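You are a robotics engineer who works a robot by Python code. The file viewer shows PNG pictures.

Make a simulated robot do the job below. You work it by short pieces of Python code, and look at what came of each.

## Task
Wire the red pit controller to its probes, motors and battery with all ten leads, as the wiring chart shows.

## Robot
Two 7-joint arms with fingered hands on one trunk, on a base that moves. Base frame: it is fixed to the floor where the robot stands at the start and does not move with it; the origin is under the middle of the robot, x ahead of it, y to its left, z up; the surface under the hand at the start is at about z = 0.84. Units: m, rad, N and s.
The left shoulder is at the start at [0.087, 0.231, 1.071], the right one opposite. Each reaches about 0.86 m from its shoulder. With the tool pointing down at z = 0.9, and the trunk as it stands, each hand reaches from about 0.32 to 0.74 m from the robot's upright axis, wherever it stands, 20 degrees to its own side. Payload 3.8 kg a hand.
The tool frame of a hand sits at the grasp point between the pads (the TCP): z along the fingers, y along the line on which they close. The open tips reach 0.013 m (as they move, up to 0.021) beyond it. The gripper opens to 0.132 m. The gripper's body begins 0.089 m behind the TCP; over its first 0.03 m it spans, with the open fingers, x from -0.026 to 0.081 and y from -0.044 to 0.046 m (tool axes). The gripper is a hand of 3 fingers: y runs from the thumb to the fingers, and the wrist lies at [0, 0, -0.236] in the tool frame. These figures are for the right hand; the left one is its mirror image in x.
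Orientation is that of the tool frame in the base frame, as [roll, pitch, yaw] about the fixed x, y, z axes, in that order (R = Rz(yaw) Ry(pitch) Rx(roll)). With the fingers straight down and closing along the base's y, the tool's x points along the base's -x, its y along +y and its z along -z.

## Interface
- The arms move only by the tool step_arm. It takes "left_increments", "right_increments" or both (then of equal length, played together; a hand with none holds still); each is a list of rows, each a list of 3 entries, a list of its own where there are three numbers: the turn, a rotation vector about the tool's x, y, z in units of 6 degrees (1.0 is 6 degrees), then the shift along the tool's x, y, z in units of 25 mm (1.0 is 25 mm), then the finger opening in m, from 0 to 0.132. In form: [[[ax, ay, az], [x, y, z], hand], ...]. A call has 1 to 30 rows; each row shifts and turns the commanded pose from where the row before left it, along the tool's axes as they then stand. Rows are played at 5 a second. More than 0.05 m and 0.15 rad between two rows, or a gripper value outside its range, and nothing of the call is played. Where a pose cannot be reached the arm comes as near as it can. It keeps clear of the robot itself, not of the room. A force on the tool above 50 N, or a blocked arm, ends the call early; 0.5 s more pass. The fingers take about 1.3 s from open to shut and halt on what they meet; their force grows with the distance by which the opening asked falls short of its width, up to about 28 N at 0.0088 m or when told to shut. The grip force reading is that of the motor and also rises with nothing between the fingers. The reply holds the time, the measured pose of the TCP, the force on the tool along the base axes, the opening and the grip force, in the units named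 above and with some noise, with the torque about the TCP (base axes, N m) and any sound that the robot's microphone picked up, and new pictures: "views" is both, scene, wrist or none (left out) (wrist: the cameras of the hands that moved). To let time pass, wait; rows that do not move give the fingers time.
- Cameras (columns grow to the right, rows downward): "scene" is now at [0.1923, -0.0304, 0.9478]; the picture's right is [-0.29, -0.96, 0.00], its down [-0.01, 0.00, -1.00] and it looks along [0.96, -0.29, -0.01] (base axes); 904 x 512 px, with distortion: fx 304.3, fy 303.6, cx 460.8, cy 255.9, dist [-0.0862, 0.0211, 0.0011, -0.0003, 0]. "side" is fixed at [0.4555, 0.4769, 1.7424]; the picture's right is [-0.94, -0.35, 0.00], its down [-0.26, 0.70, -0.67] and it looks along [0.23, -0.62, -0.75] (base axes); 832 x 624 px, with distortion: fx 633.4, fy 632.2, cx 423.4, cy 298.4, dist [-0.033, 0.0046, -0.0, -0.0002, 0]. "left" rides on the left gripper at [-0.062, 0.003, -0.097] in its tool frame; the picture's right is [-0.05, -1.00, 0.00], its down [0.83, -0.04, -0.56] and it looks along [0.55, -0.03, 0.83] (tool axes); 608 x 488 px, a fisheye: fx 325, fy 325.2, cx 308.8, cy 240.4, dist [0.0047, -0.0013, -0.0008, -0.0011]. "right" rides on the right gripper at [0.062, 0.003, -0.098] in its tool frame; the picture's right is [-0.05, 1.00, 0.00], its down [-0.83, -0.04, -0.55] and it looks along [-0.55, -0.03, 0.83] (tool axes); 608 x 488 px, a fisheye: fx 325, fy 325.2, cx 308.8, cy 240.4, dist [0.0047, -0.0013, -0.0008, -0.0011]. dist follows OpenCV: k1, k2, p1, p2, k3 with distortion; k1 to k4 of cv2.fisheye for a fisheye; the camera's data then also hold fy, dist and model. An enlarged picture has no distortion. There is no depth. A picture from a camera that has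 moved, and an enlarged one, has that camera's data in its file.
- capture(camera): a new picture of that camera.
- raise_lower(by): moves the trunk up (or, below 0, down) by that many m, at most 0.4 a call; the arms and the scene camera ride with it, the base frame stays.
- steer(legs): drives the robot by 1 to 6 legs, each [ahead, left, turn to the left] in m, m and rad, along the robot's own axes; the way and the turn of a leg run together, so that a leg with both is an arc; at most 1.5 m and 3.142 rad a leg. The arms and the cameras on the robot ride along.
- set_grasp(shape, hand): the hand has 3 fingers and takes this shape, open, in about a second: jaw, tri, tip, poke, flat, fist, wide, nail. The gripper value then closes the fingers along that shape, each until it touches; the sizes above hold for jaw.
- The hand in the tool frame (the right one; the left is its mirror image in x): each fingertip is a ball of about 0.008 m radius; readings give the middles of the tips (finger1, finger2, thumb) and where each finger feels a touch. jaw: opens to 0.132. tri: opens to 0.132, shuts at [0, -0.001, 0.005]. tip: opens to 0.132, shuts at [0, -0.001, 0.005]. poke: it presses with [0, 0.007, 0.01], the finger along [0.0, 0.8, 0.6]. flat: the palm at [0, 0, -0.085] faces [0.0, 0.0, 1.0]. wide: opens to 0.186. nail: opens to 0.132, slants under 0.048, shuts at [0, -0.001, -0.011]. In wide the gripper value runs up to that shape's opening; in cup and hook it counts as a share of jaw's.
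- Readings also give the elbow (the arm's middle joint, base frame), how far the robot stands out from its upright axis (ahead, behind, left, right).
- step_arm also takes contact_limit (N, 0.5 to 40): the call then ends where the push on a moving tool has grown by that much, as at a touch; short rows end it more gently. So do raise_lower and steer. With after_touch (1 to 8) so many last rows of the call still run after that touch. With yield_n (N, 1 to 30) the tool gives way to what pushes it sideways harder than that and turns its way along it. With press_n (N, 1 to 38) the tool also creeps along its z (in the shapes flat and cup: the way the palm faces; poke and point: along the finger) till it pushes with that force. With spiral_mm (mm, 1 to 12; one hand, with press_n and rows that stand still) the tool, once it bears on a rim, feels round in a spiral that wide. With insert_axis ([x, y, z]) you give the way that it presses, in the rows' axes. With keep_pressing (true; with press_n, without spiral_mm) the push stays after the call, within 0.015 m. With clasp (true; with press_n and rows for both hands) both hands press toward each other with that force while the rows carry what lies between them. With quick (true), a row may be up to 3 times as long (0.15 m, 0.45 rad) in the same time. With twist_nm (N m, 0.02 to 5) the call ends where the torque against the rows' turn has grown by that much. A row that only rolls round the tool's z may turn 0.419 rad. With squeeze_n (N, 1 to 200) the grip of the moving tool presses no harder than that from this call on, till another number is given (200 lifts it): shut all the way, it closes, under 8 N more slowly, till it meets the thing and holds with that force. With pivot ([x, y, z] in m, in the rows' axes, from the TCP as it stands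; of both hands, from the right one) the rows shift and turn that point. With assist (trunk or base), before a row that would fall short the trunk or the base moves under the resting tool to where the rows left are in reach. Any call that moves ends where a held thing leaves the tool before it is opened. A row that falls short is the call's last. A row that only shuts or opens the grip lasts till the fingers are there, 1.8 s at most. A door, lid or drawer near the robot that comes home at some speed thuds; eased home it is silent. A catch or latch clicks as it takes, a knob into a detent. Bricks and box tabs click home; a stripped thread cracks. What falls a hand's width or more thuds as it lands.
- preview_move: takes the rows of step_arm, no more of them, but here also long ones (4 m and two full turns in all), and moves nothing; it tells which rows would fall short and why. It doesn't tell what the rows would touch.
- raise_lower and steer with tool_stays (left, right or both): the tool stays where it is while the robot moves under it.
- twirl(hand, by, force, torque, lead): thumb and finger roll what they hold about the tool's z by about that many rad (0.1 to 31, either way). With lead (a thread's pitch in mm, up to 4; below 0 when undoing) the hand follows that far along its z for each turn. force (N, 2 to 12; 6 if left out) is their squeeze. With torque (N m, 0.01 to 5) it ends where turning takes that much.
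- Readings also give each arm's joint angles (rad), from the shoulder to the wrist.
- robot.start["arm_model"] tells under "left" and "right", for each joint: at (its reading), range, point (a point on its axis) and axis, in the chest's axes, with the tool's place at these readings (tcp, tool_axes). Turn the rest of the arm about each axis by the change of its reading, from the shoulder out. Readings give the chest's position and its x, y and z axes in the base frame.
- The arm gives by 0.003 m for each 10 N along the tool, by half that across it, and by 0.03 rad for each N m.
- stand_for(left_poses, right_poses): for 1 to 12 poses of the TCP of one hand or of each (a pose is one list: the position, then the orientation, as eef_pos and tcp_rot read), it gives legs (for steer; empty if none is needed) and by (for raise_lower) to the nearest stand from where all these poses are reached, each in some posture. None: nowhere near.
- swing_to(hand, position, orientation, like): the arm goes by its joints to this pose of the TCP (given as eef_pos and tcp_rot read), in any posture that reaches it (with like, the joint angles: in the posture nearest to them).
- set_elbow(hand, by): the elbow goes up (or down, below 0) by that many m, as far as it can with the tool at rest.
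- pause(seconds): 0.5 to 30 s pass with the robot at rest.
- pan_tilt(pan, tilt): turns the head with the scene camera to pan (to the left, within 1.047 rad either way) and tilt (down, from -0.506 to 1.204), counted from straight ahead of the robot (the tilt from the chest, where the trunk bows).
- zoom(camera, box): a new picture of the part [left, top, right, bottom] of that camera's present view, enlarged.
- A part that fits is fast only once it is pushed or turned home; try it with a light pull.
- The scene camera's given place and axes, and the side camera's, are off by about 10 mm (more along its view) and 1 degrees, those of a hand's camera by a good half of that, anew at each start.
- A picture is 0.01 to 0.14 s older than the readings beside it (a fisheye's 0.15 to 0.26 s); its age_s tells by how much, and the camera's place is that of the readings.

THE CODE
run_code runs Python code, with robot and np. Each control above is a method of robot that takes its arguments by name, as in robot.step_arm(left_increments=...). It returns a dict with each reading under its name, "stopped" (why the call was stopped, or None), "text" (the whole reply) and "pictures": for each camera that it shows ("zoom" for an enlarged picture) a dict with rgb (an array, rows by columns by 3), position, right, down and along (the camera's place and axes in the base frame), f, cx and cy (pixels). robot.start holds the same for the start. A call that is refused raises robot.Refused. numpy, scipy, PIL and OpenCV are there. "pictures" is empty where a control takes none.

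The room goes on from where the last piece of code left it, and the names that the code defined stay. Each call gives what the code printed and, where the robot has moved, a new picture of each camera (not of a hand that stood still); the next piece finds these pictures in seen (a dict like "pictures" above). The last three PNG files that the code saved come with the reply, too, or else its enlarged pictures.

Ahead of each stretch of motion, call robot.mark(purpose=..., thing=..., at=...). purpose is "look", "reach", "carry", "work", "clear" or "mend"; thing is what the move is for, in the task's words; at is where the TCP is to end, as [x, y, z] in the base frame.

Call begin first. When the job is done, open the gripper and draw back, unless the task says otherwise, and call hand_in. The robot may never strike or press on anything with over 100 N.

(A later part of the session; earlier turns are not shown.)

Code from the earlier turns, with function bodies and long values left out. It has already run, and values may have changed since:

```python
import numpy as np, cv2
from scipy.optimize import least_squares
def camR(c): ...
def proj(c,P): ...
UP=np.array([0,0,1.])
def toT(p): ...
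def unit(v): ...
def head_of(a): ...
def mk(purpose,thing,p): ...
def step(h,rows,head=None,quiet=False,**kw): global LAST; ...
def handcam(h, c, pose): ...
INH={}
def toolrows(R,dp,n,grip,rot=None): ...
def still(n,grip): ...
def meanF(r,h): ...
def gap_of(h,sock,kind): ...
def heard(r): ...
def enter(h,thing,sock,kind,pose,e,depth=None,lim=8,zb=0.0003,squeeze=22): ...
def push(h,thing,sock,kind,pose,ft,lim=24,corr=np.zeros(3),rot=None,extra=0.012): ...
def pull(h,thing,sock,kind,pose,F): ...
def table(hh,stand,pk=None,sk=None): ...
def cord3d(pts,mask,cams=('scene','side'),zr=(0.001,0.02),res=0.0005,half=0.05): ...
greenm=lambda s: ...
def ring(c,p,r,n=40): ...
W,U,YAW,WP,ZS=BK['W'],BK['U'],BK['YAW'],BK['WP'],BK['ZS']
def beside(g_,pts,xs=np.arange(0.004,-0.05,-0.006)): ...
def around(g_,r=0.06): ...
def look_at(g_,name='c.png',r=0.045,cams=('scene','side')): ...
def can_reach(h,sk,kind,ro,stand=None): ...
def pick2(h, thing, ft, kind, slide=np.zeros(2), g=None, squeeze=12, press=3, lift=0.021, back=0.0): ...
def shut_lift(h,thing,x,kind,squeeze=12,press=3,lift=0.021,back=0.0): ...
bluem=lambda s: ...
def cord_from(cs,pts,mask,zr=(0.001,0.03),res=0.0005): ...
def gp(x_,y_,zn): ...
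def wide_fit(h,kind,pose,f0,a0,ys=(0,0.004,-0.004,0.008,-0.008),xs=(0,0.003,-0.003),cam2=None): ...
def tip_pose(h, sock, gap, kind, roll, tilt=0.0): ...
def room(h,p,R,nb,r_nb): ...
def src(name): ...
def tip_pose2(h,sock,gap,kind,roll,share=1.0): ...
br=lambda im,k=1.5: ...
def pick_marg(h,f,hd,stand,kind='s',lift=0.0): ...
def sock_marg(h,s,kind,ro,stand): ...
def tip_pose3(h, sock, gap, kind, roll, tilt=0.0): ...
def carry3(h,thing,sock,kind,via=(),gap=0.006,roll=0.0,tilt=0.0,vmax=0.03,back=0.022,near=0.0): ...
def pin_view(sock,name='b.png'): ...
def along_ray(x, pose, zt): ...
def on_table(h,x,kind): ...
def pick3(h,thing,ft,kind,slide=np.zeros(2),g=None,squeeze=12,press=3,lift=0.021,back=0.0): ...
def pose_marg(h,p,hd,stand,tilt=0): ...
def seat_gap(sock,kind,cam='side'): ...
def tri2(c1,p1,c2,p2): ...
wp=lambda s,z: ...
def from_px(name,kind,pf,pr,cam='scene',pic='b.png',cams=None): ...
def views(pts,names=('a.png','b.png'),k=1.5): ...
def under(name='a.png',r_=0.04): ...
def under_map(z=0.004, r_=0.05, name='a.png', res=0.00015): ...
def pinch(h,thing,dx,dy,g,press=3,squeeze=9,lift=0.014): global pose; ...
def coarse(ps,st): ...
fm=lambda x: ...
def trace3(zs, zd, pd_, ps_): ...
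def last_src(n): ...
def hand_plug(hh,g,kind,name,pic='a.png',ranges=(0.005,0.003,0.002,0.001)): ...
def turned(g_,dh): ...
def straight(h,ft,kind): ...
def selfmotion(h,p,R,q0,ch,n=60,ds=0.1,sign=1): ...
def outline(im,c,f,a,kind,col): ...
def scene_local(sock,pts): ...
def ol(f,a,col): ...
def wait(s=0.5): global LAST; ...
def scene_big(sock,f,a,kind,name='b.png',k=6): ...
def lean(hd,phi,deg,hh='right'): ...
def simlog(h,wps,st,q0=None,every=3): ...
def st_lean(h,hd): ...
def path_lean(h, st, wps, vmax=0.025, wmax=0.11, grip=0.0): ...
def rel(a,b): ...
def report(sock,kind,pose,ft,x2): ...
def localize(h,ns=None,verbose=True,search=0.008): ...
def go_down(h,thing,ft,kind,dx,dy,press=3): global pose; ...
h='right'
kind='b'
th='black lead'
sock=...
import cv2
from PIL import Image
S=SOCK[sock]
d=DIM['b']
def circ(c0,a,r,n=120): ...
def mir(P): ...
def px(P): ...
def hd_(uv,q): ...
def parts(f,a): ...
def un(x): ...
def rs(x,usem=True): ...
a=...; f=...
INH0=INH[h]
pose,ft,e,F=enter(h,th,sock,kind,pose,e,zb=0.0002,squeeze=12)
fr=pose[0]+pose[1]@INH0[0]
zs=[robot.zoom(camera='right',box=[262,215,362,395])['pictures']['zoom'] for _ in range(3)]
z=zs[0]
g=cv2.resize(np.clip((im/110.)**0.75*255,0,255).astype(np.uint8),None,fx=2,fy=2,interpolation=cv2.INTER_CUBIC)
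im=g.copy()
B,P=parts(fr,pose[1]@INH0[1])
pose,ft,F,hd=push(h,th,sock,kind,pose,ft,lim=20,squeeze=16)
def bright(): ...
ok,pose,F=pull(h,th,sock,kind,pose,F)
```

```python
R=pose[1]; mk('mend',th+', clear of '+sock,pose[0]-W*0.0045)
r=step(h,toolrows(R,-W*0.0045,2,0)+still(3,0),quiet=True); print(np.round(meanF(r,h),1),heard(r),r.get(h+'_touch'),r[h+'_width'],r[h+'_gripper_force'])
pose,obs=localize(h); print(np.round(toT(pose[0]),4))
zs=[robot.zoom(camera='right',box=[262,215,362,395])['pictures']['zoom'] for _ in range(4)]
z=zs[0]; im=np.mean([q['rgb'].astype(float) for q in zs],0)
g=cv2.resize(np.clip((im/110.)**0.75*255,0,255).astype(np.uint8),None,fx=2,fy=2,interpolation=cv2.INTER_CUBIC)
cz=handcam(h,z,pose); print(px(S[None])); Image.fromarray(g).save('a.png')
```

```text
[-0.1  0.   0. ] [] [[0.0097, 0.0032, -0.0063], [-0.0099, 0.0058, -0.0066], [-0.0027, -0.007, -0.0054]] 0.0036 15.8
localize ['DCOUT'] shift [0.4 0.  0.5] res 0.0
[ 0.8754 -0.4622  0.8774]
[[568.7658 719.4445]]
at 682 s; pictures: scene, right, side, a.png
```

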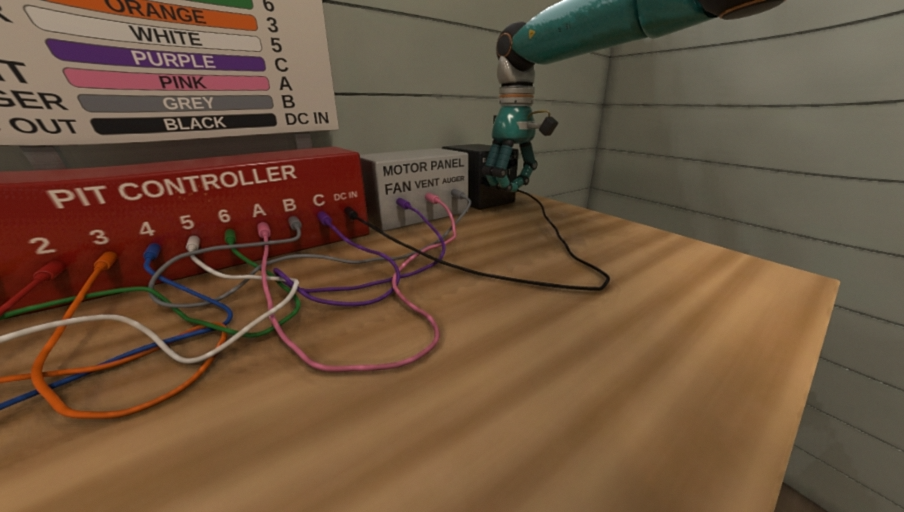

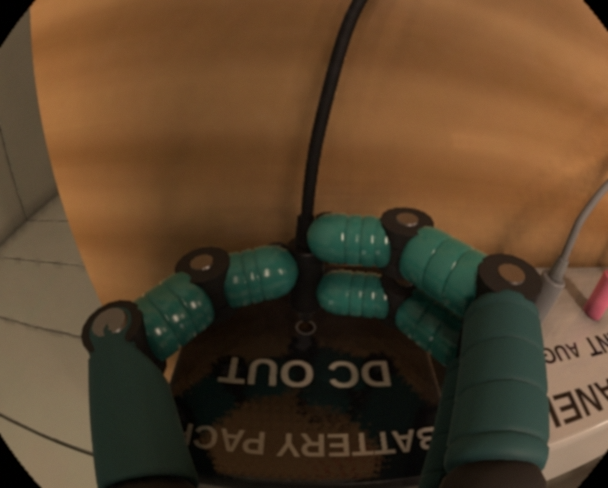

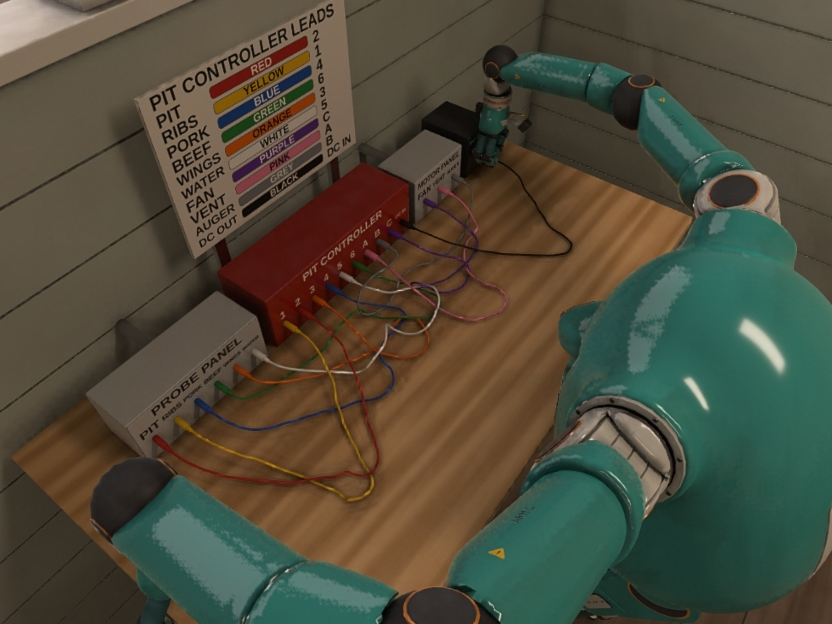

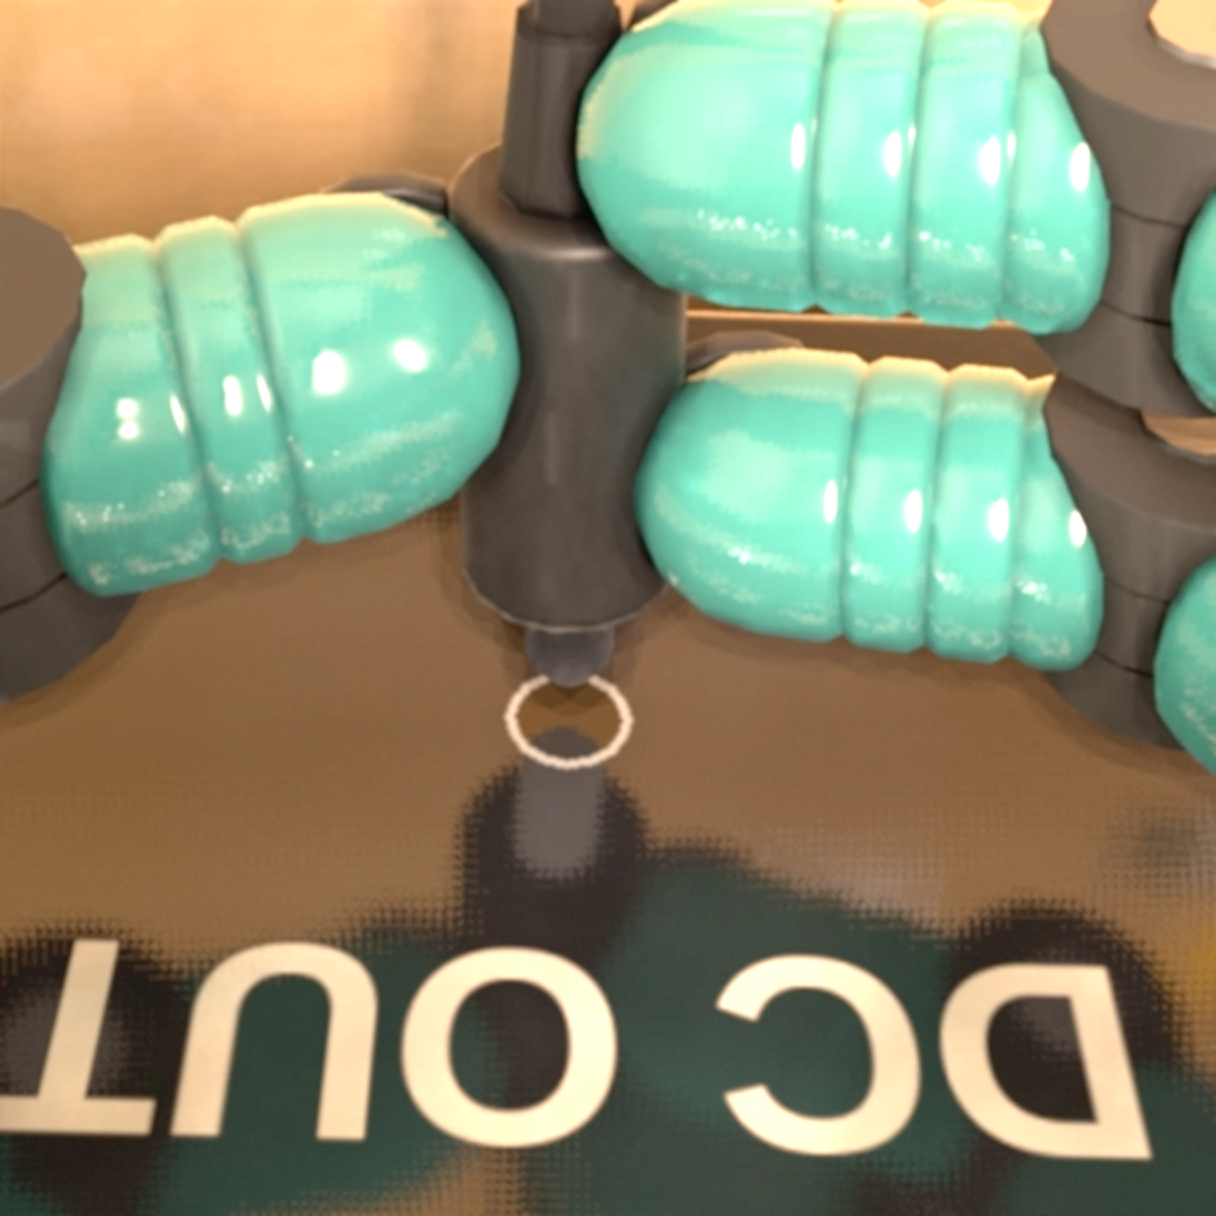

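```python
bodyq=[(463,565),(475,592),(500,613),(530,626),(570,631),(610,625),(645,606),(668,585),(462,510),(686,310),(686,360),(450,190),(470,160),(495,147)]
pinq=[(526,635),(527,655),(613,635),(612,655),(568,686)]
mbodyq=[(463,830),(485,790),(645,825),(625,790)]
mpinq=[(514,825),(517,790),(600,825),(601,790),(556,879),(565,728)]
f0=pose[0]+pose[1]@np.array([-0.021,-0.0015,-0.0062]); a0=W.copy()
s=least_squares(rs,np.zeros(5),x_scale=[1e-3]*3+[.02]*2,args=(True,),loss='soft_l1'); f,a=un(s.x)
print('ft',np.round((f-pose[0])@pose[1]*1e3,1),'tip-sock',np.round(toT(f+a*d['Lp']-S)*1e3,1),'head/pitch',np.round(head_of(a),1),'res',np.round(s.fun,1))
im=g.copy(); B,P=parts(f,a)
for Q,col in((B,(0,255,255)),(P,(255,0,255)),(mir(B),(0,255,0)),(mir(P),(255,255,0))):
    for u in px(Q)[::3]: cv2.circle(im,(int(round(u[0])),int(round(u[1]))),1,col,-1)
Image.fromarray(im[100:1050,300:850]).save('a.png')
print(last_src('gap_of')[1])
```

```text
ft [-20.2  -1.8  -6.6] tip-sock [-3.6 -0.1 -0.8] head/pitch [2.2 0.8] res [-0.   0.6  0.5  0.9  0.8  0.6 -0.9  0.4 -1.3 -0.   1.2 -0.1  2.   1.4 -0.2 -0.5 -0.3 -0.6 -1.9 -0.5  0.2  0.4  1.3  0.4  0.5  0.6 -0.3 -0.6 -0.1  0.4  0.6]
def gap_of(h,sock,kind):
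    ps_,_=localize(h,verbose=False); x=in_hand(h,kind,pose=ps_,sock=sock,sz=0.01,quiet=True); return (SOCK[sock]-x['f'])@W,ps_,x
at 682 s; pictures: a.png
```

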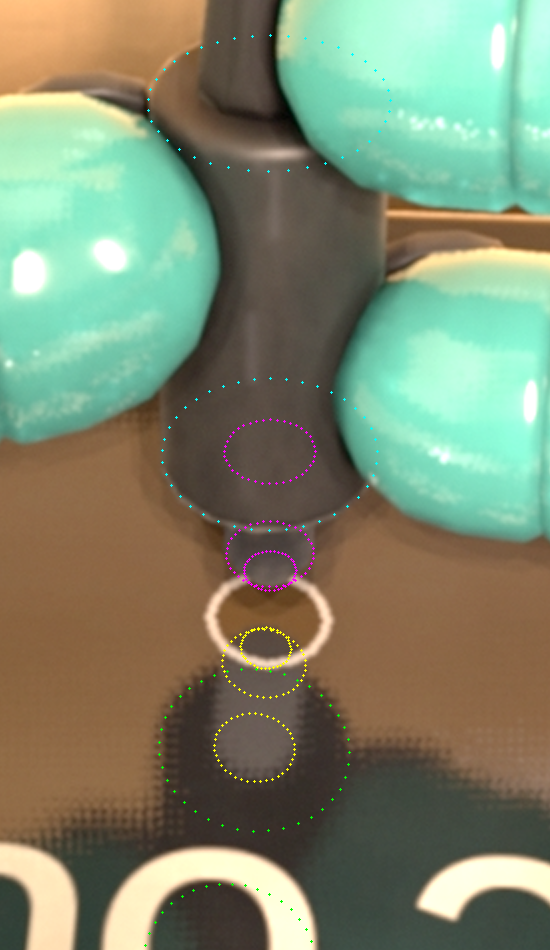

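```python
INH[h]=((f-pose[0])@pose[1],a@pose[1]); e=toT(f+a*d['Lp']-S); R=pose[1]
gap=(S-f)@W; mk('mend',th+' into '+sock,pose[0]+W*gap); tot=gap+0.010
rows=toolrows(R,W*0.002-U*e[1]-UP*e[2],1,0)+toolrows(R,W*(tot-0.002),int(np.ceil((tot-0.002)/0.0025)),0)+still(2,0)
r=step(h,rows,contact_limit=21,quiet=True); F=toT(np.array(r.get(h+'_mean force',r[h+'_wrist_force'])))
print('F',np.round(F,1),'tq',np.round(toT(np.array(r[h+'_torque'])),2),heard(r),r['stopped'],r.get(h+'_touch'),r[h+'_width'])
pose,obs=localize(h); print(np.round(toT(pose[0]),4)); bright()
```

```text
F [ 0.2 -2.   2.1] tq [ 0.   -0.01 -0.07] ['heard: snap'] stopped in row 10 (right hand): the force on the tool changed by as much as was asked; the commanded pose now lies on the row's line, as far along as the tool got [[0.0078, 0.0038, -0.0046], [-0.0102, 0.0053, -0.0061], [-0.003, -0.0066, -0.0051]] 0.0033
localize [] shift [0. 0. 0.] res 0.0
(last shift kept)
[ 0.8884 -0.4611  0.8785]
at 685 s; pictures: scene, right, side, b.png
```

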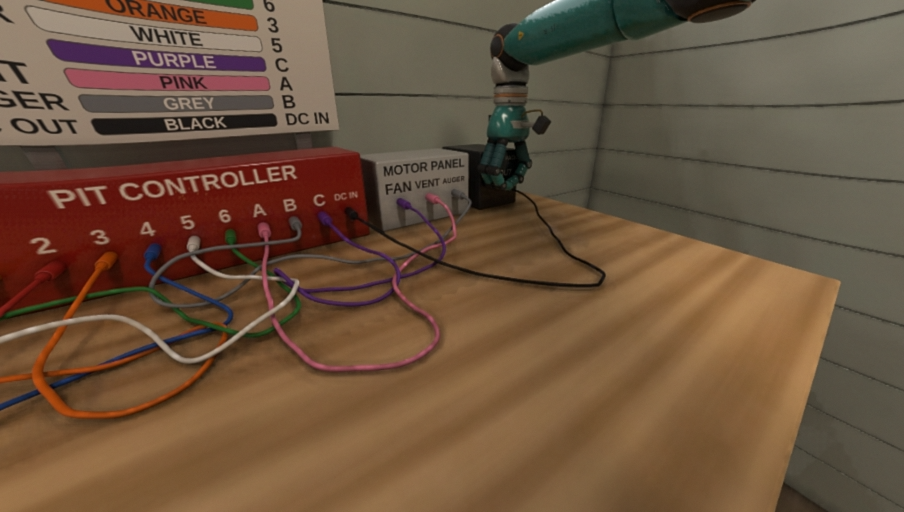

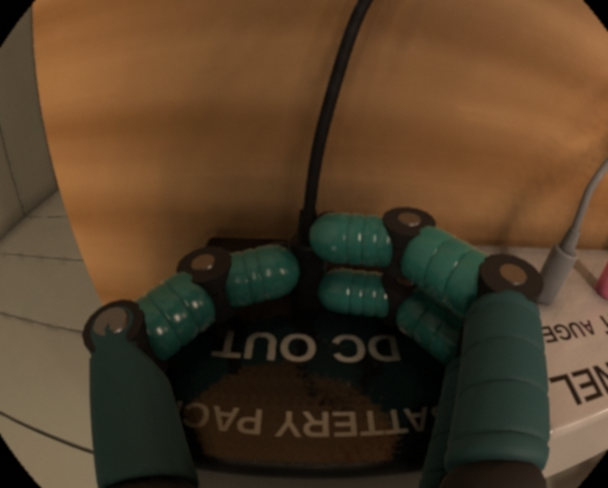

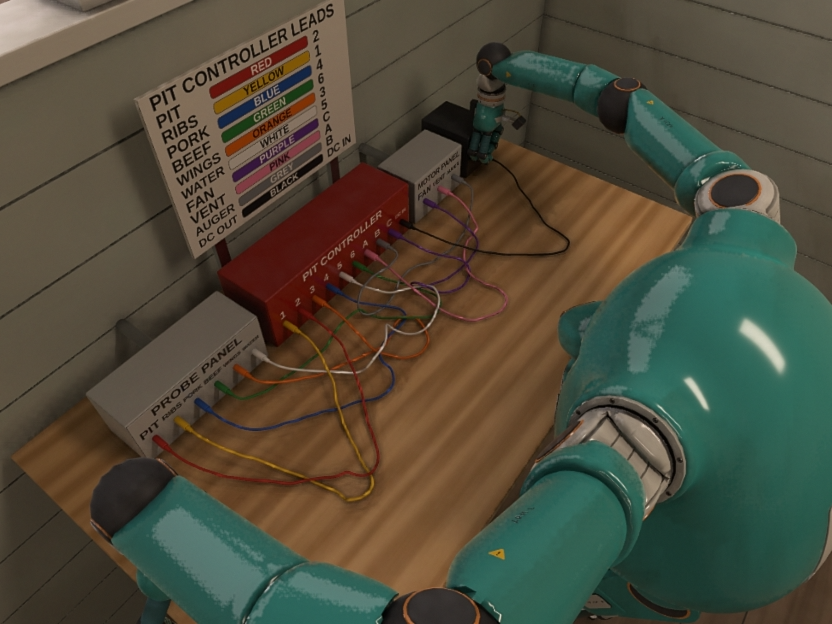

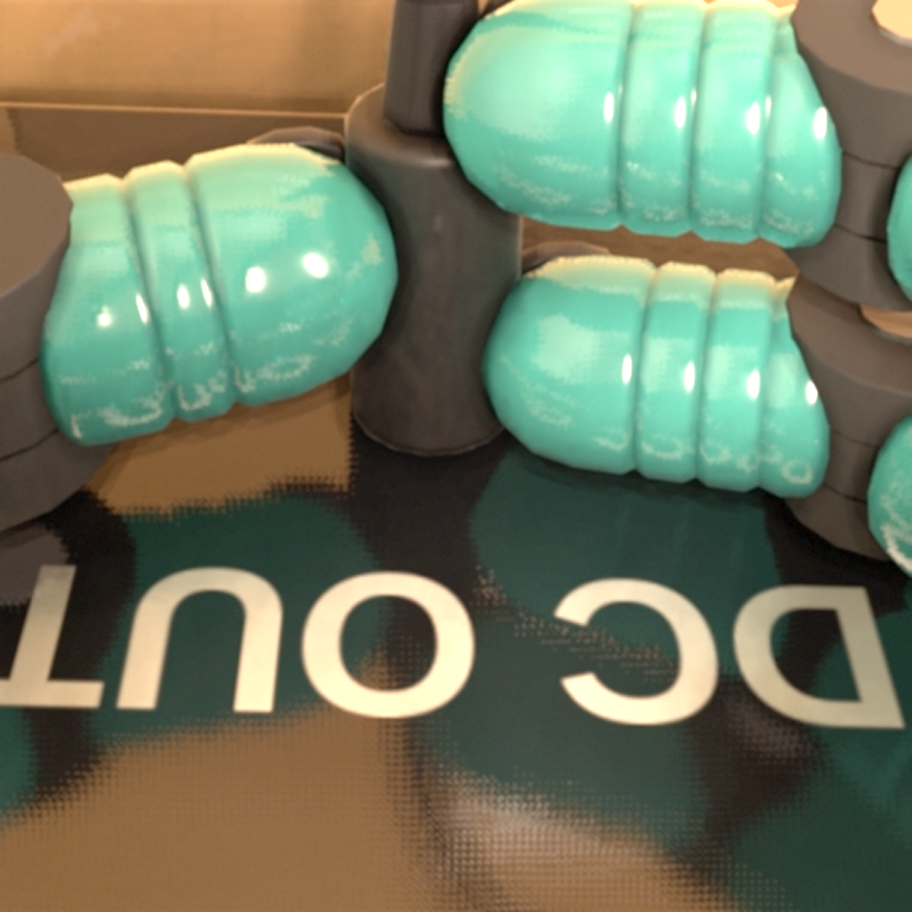

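```python
R=pose[1]; mk('work',th+', light pull at '+sock,pose[0]-W*0.001)
r=step(h,toolrows(R,-W*0.0009,1,0)+still(3,0),quiet=True); F=meanF(r,h); hd=heard(r); print(np.round(F,1),hd)
for _ in range(2):
    if F[0]>2.4: break
    r=step(h,toolrows(R,-W*min(0.001,(3.5-F[0])/3200),1,0)+still(3,0),quiet=True); F=meanF(r,h); hd+=heard(r); print(np.round(F,1),hd)
pose,obs=localize(h); print(np.round(toT(pose[0]),4),r.get(h+'_touch')); bright()
```

```text
[ 3.  -1.3  2. ] []
localize [] shift [0. 0. 0.] res 0.0
(last shift kept)
[ 0.8884 -0.4611  0.8785] [[0.0078, 0.0035, -0.0048], [-0.0106, 0.0057, -0.0059], [-0.0032, -0.0055, -0.0054]]
at 686 s; pictures: scene, side, b.png
```

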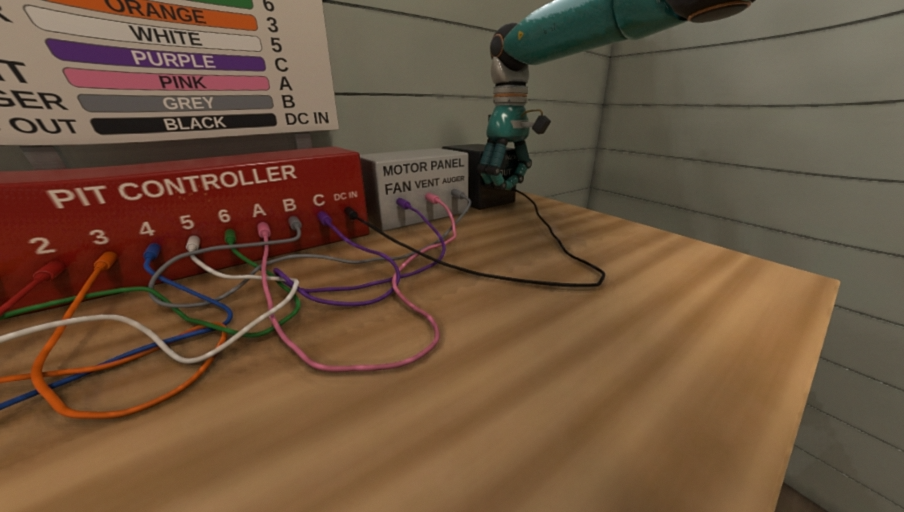

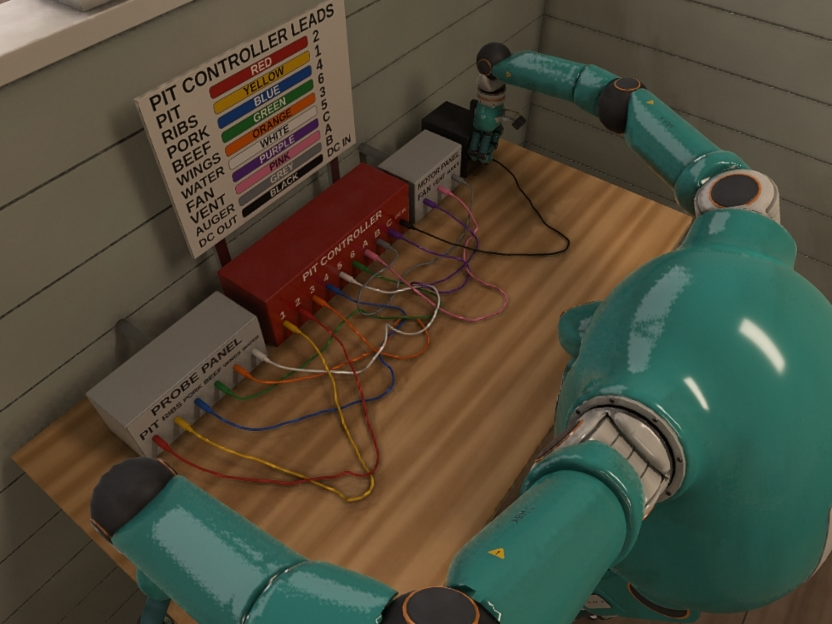

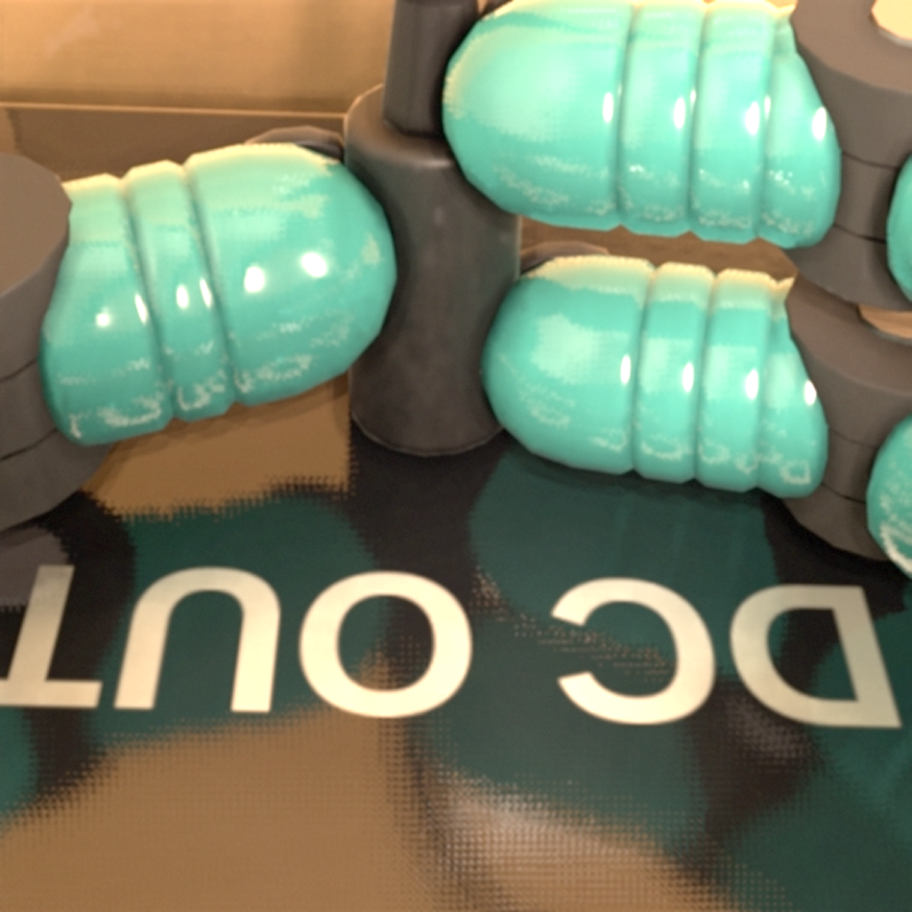

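```python
g_ref=g.copy(); cz_ref=cz; s_ref=px(S[None])[0]
zs=[robot.zoom(camera='right',box=[262,215,362,395])['pictures']['zoom'] for _ in range(4)]
z=zs[0]; im=np.mean([q['rgb'].astype(float) for q in zs],0)
g2=cv2.resize(np.clip((im/110.)**0.75*255,0,255).astype(np.uint8),None,fx=2,fy=2,interpolation=cv2.INTER_CUBIC)
cz=handcam(h,z,pose)
def on_face(c,uv):
    uv=(np.array(uv,float)-0.5)/2; D=np.stack([(uv[:,0]-c['cx'])/c['f'],(uv[:,1]-c['cy'])/c.get('fy',c['f']),np.ones(len(uv))],1)@camR(c)
    return c['position']+D*(((S-c['position'])@W)/(D@W))[:,None]
def ortho(gim,c,k=12):
    uu,zz=np.meshgrid(np.arange(-30,30,1/k),np.arange(-8,36,1/k)); P=S+uu.reshape(-1,1)*1e-3*U+zz.reshape(-1,1)*1e-3*UP
    m=(proj(c,P)*2+0.5).astype(np.float32); return cv2.remap(gim,m[:,0].reshape(uu.shape),m[:,1].reshape(uu.shape),cv2.INTER_LINEAR)
o1,o2=ortho(g_ref,cz_ref),ortho(g2,cz)
t1=(np.clip(o1[...,2].astype(float)-110,0,40)).astype(np.float32); t2=(np.clip(o2[...,2].astype(float)-110,0,40)).astype(np.float32)
y0,y1=12*20,12*38
res=cv2.matchTemplate(t2[y0-30:y1+30,90:-90],t1[y0:y1,120:-120],cv2.TM_CCOEFF_NORMED); _,sc,_,loc=cv2.minMaxLoc(res); sh=(np.array(loc)-30)/12; print('text shift mm (u,z)',sh,sc)
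for o,dd in((o1,(0,0)),(o2,sh)):
    cc=np.array([30+dd[0],8+dd[1]])*12
    for t in np.linspace(0,2*np.pi,50): cv2.circle(o,(int(round(cc[0]+d['rb']*12e3*np.cos(t))),int(round(cc[1]+d['rb']*12e3*np.sin(t)))),1,(0,255,255),-1)
Image.fromarray(cv2.resize(np.hstack([o1[:,200:520],o2[:,200:520]]),None,fx=2,fy=2)).save('a.png')
print('view dir',np.round(toT(unit(S-cz['position'])),2))
gp,_,x=gap_of(h,sock,kind); print('auto gap',round(gp*1e3,2),np.round(head_of(x['a']),1))
```

```text
text shift mm (u,z) [ 1.0833 -1.0833] 0.9526324272155762
view dir [ 0.7   0.01 -0.71]
auto gap 2.62 [-0.7  0.6]
at 686 s; pictures: a.png
```

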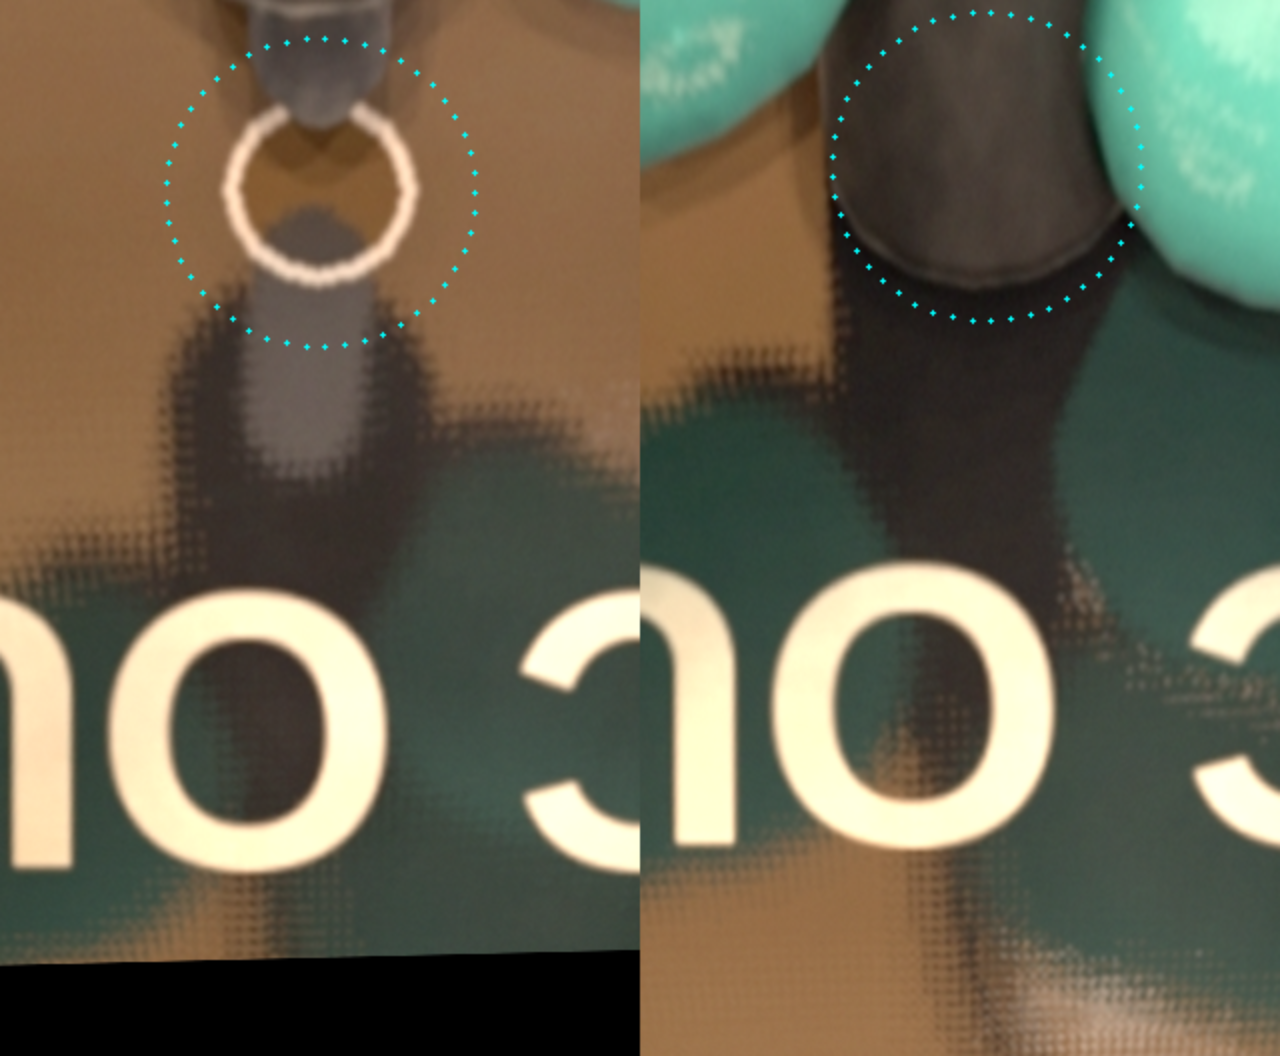

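```python
R=pose[1]; mk('work',th+' into '+sock,pose[0]+W*0.0007)
r=step(h,toolrows(R,W*0.0046+UP*0.0003,2,0)+still(3,0),quiet=True); F=meanF(r,h); print(np.round(F,1),heard(r),r['stopped'],r.get(h+'_touch'))
pose,obs=localize(h); print(np.round(toT(pose[0]),4))
def seat_pic(fn='a.png'):
    zs=[robot.zoom(camera='right',box=[262,215,362,395])['pictures']['zoom'] for _ in range(4)]
    im=np.mean([q['rgb'].astype(float) for q in zs],0)
    g2=cv2.resize(np.clip((im/110.)**0.75*255,0,255).astype(np.uint8),None,fx=2,fy=2,interpolation=cv2.INTER_CUBIC)
    o=ortho(g2,handcam(h,zs[0],pose)); t2=(np.clip(o[...,2].astype(float)-110,0,40)).astype(np.float32)
    res=cv2.matchTemplate(t2[y0-30:y1+30,90:-90],t1[y0:y1,120:-120],cv2.TM_CCOEFF_NORMED); _,sc,_,loc=cv2.minMaxLoc(res); sh=(np.array(loc)-30)/12; print('text shift',sh,round(sc,2))
    cc=np.array([30+sh[0],8+sh[1]])*12
    for t in np.linspace(0,2*np.pi,50): cv2.circle(o,(int(round(cc[0]+d['rb']*12e3*np.cos(t))),int(round(cc[1]+d['rb']*12e3*np.sin(t)))),1,(0,255,255),-1)
    Image.fromarray(cv2.resize(np.hstack([o2[:400,200:520],o[:400,200:520]]),None,fx=2,fy=2)).save(fn); return o
o3=seat_pic()
```

```text
[-6.   0.9  0.8] [] None [[0.0083, 0.0042, -0.0047], [-0.0103, 0.0055, -0.0063], [-0.0037, -0.0051, -0.0053]]
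localize [] shift [0. 0. 0.] res 0.0
(last shift kept)
[ 0.8884 -0.4607  0.8782]
text shift [ 1.5833 -1.4167] 0.95
at 687 s; pictures: scene, side, a.png
```

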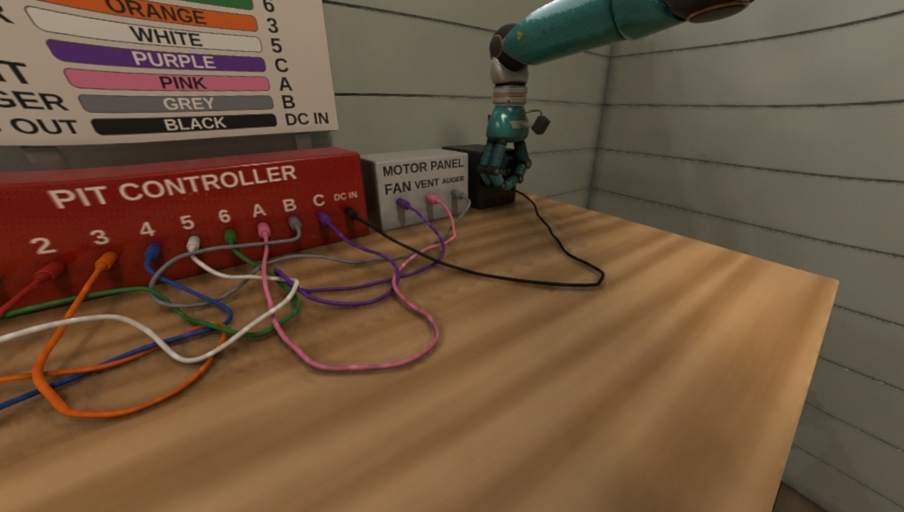

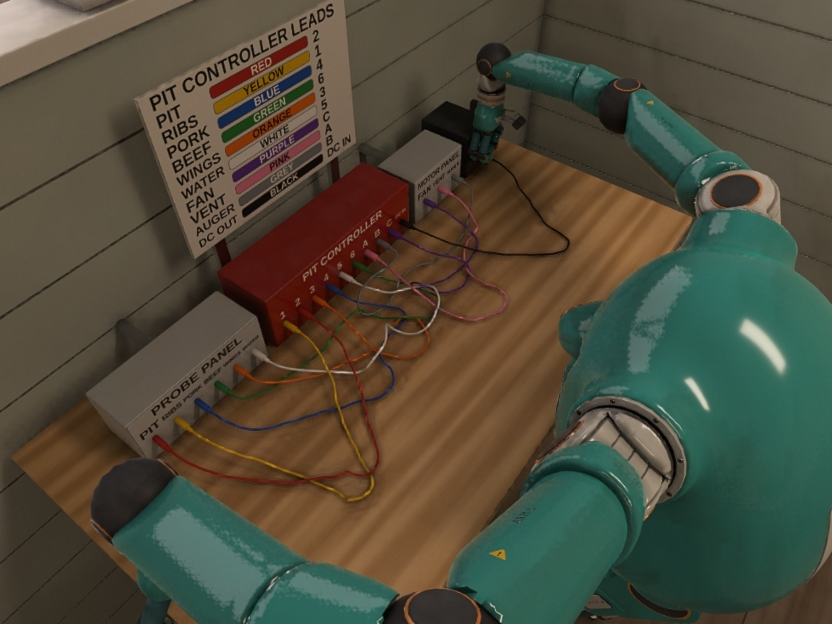

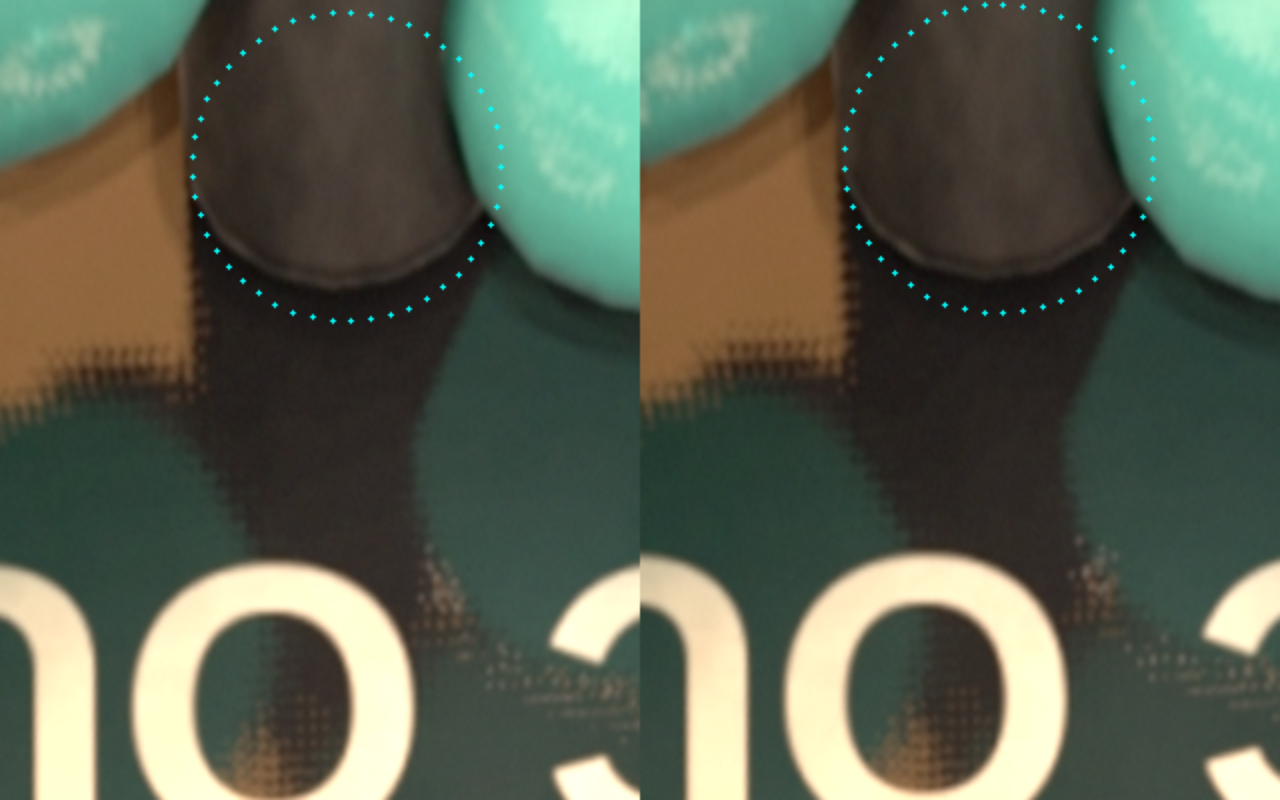

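```python
R=pose[1]; mk('work',th+', light pull at '+sock,pose[0])
r=step(h,toolrows(R,-W*0.0050,2,0)+still(3,0),quiet=True); F=meanF(r,h); print(np.round(F,1),heard(r),r['stopped'],r.get(h+'_touch'))
pose,obs=localize(h); print(np.round(toT(pose[0]),4)); o4=seat_pic()
```

```text
[ 3.8 -1.2  0.3] [] None [[0.0085, 0.0041, -0.0049], [-0.01, 0.0056, -0.0056], [-0.0032, -0.0061, -0.0051]]
localize [] shift [0. 0. 0.] res 0.0
(last shift kept)
[ 0.8879 -0.4607  0.878 ]
text shift [ 1.5 -2. ] 0.93
at 688 s; pictures: scene, side, a.png
```

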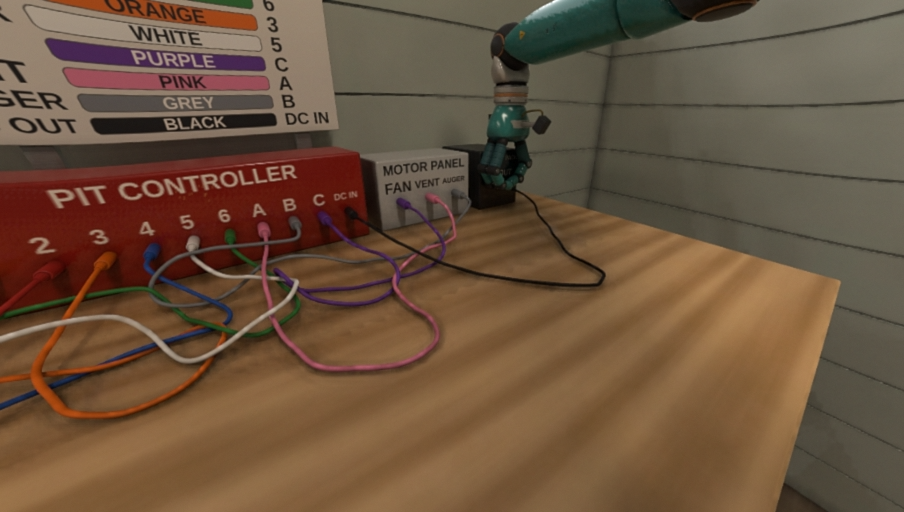

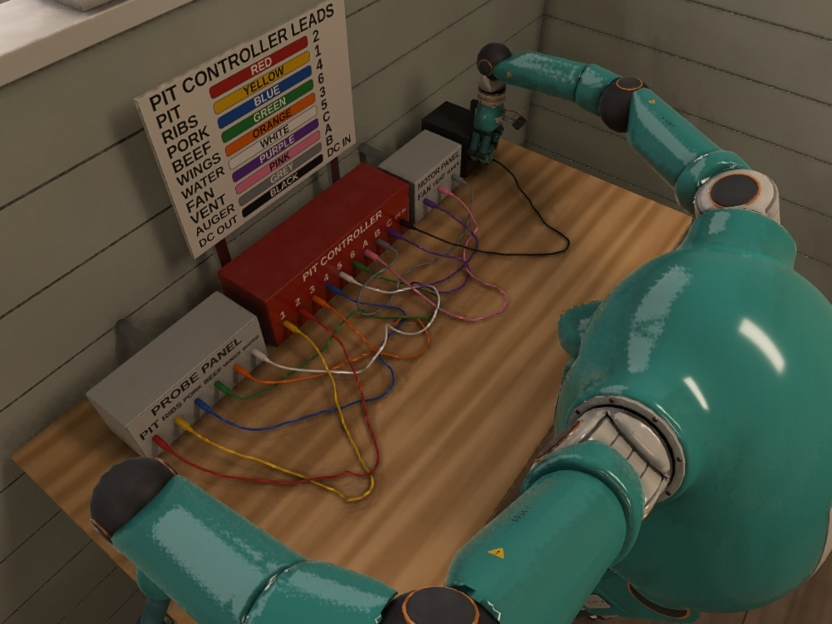

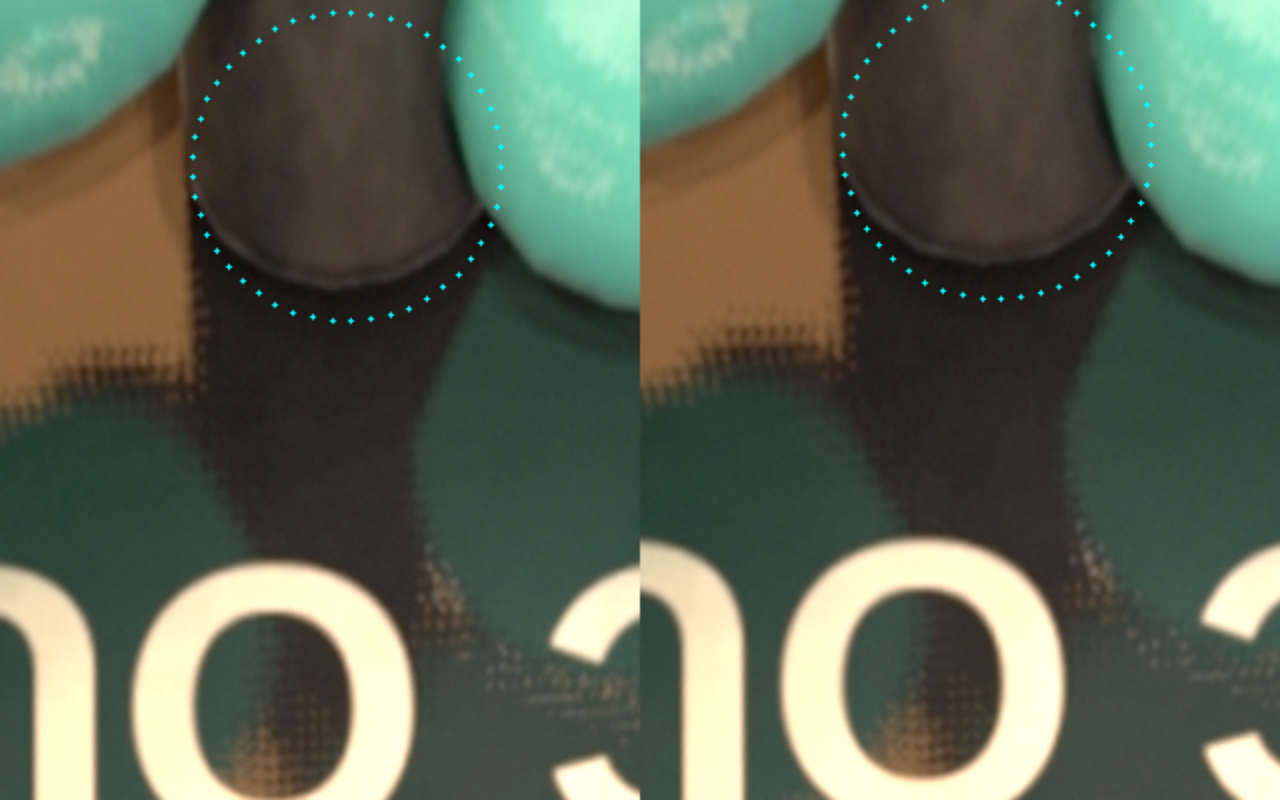

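```python
R=pose[1]; mk('work',th+' into '+sock,pose[0]+W*0.001)
rows=toolrows(R,W*0.0175,7,0)+still(2,0)
r=step(h,rows,contact_limit=29,quiet=True); print('now',np.round(toT(np.array(r[h+'_wrist_force'])),1),'mean',np.round(toT(np.array(r.get(h+'_mean force',[0,0,0]))),1),heard(r),r['stopped'],r.get(h+'_touch'),r[h+'_width'])
F=toT(np.array(r[h+'_wrist_force']))
pose,obs=localize(h); print(np.round(toT(pose[0]),4)); o5=seat_pic(); bright()
```

```text
now [-8.  -0.5  3.5] mean [0. 0. 0.] [] stopped in row 7 (right hand): the force on the tool changed by as much as was asked; the commanded pose now lies on the row's line, as far along as the tool got [[0.0077, 0.0051, -0.0043], [-0.0104, 0.007, -0.0062], [-0.0037, -0.0056, -0.0049]] 0.0033
localize [] shift [0. 0. 0.] res 0.0
(last shift kept)
[ 0.8888 -0.4615  0.878 ]
text shift [ 1.5833 -1.6667] 0.93
at 690 s; pictures: scene, side, a.png, b.png
```

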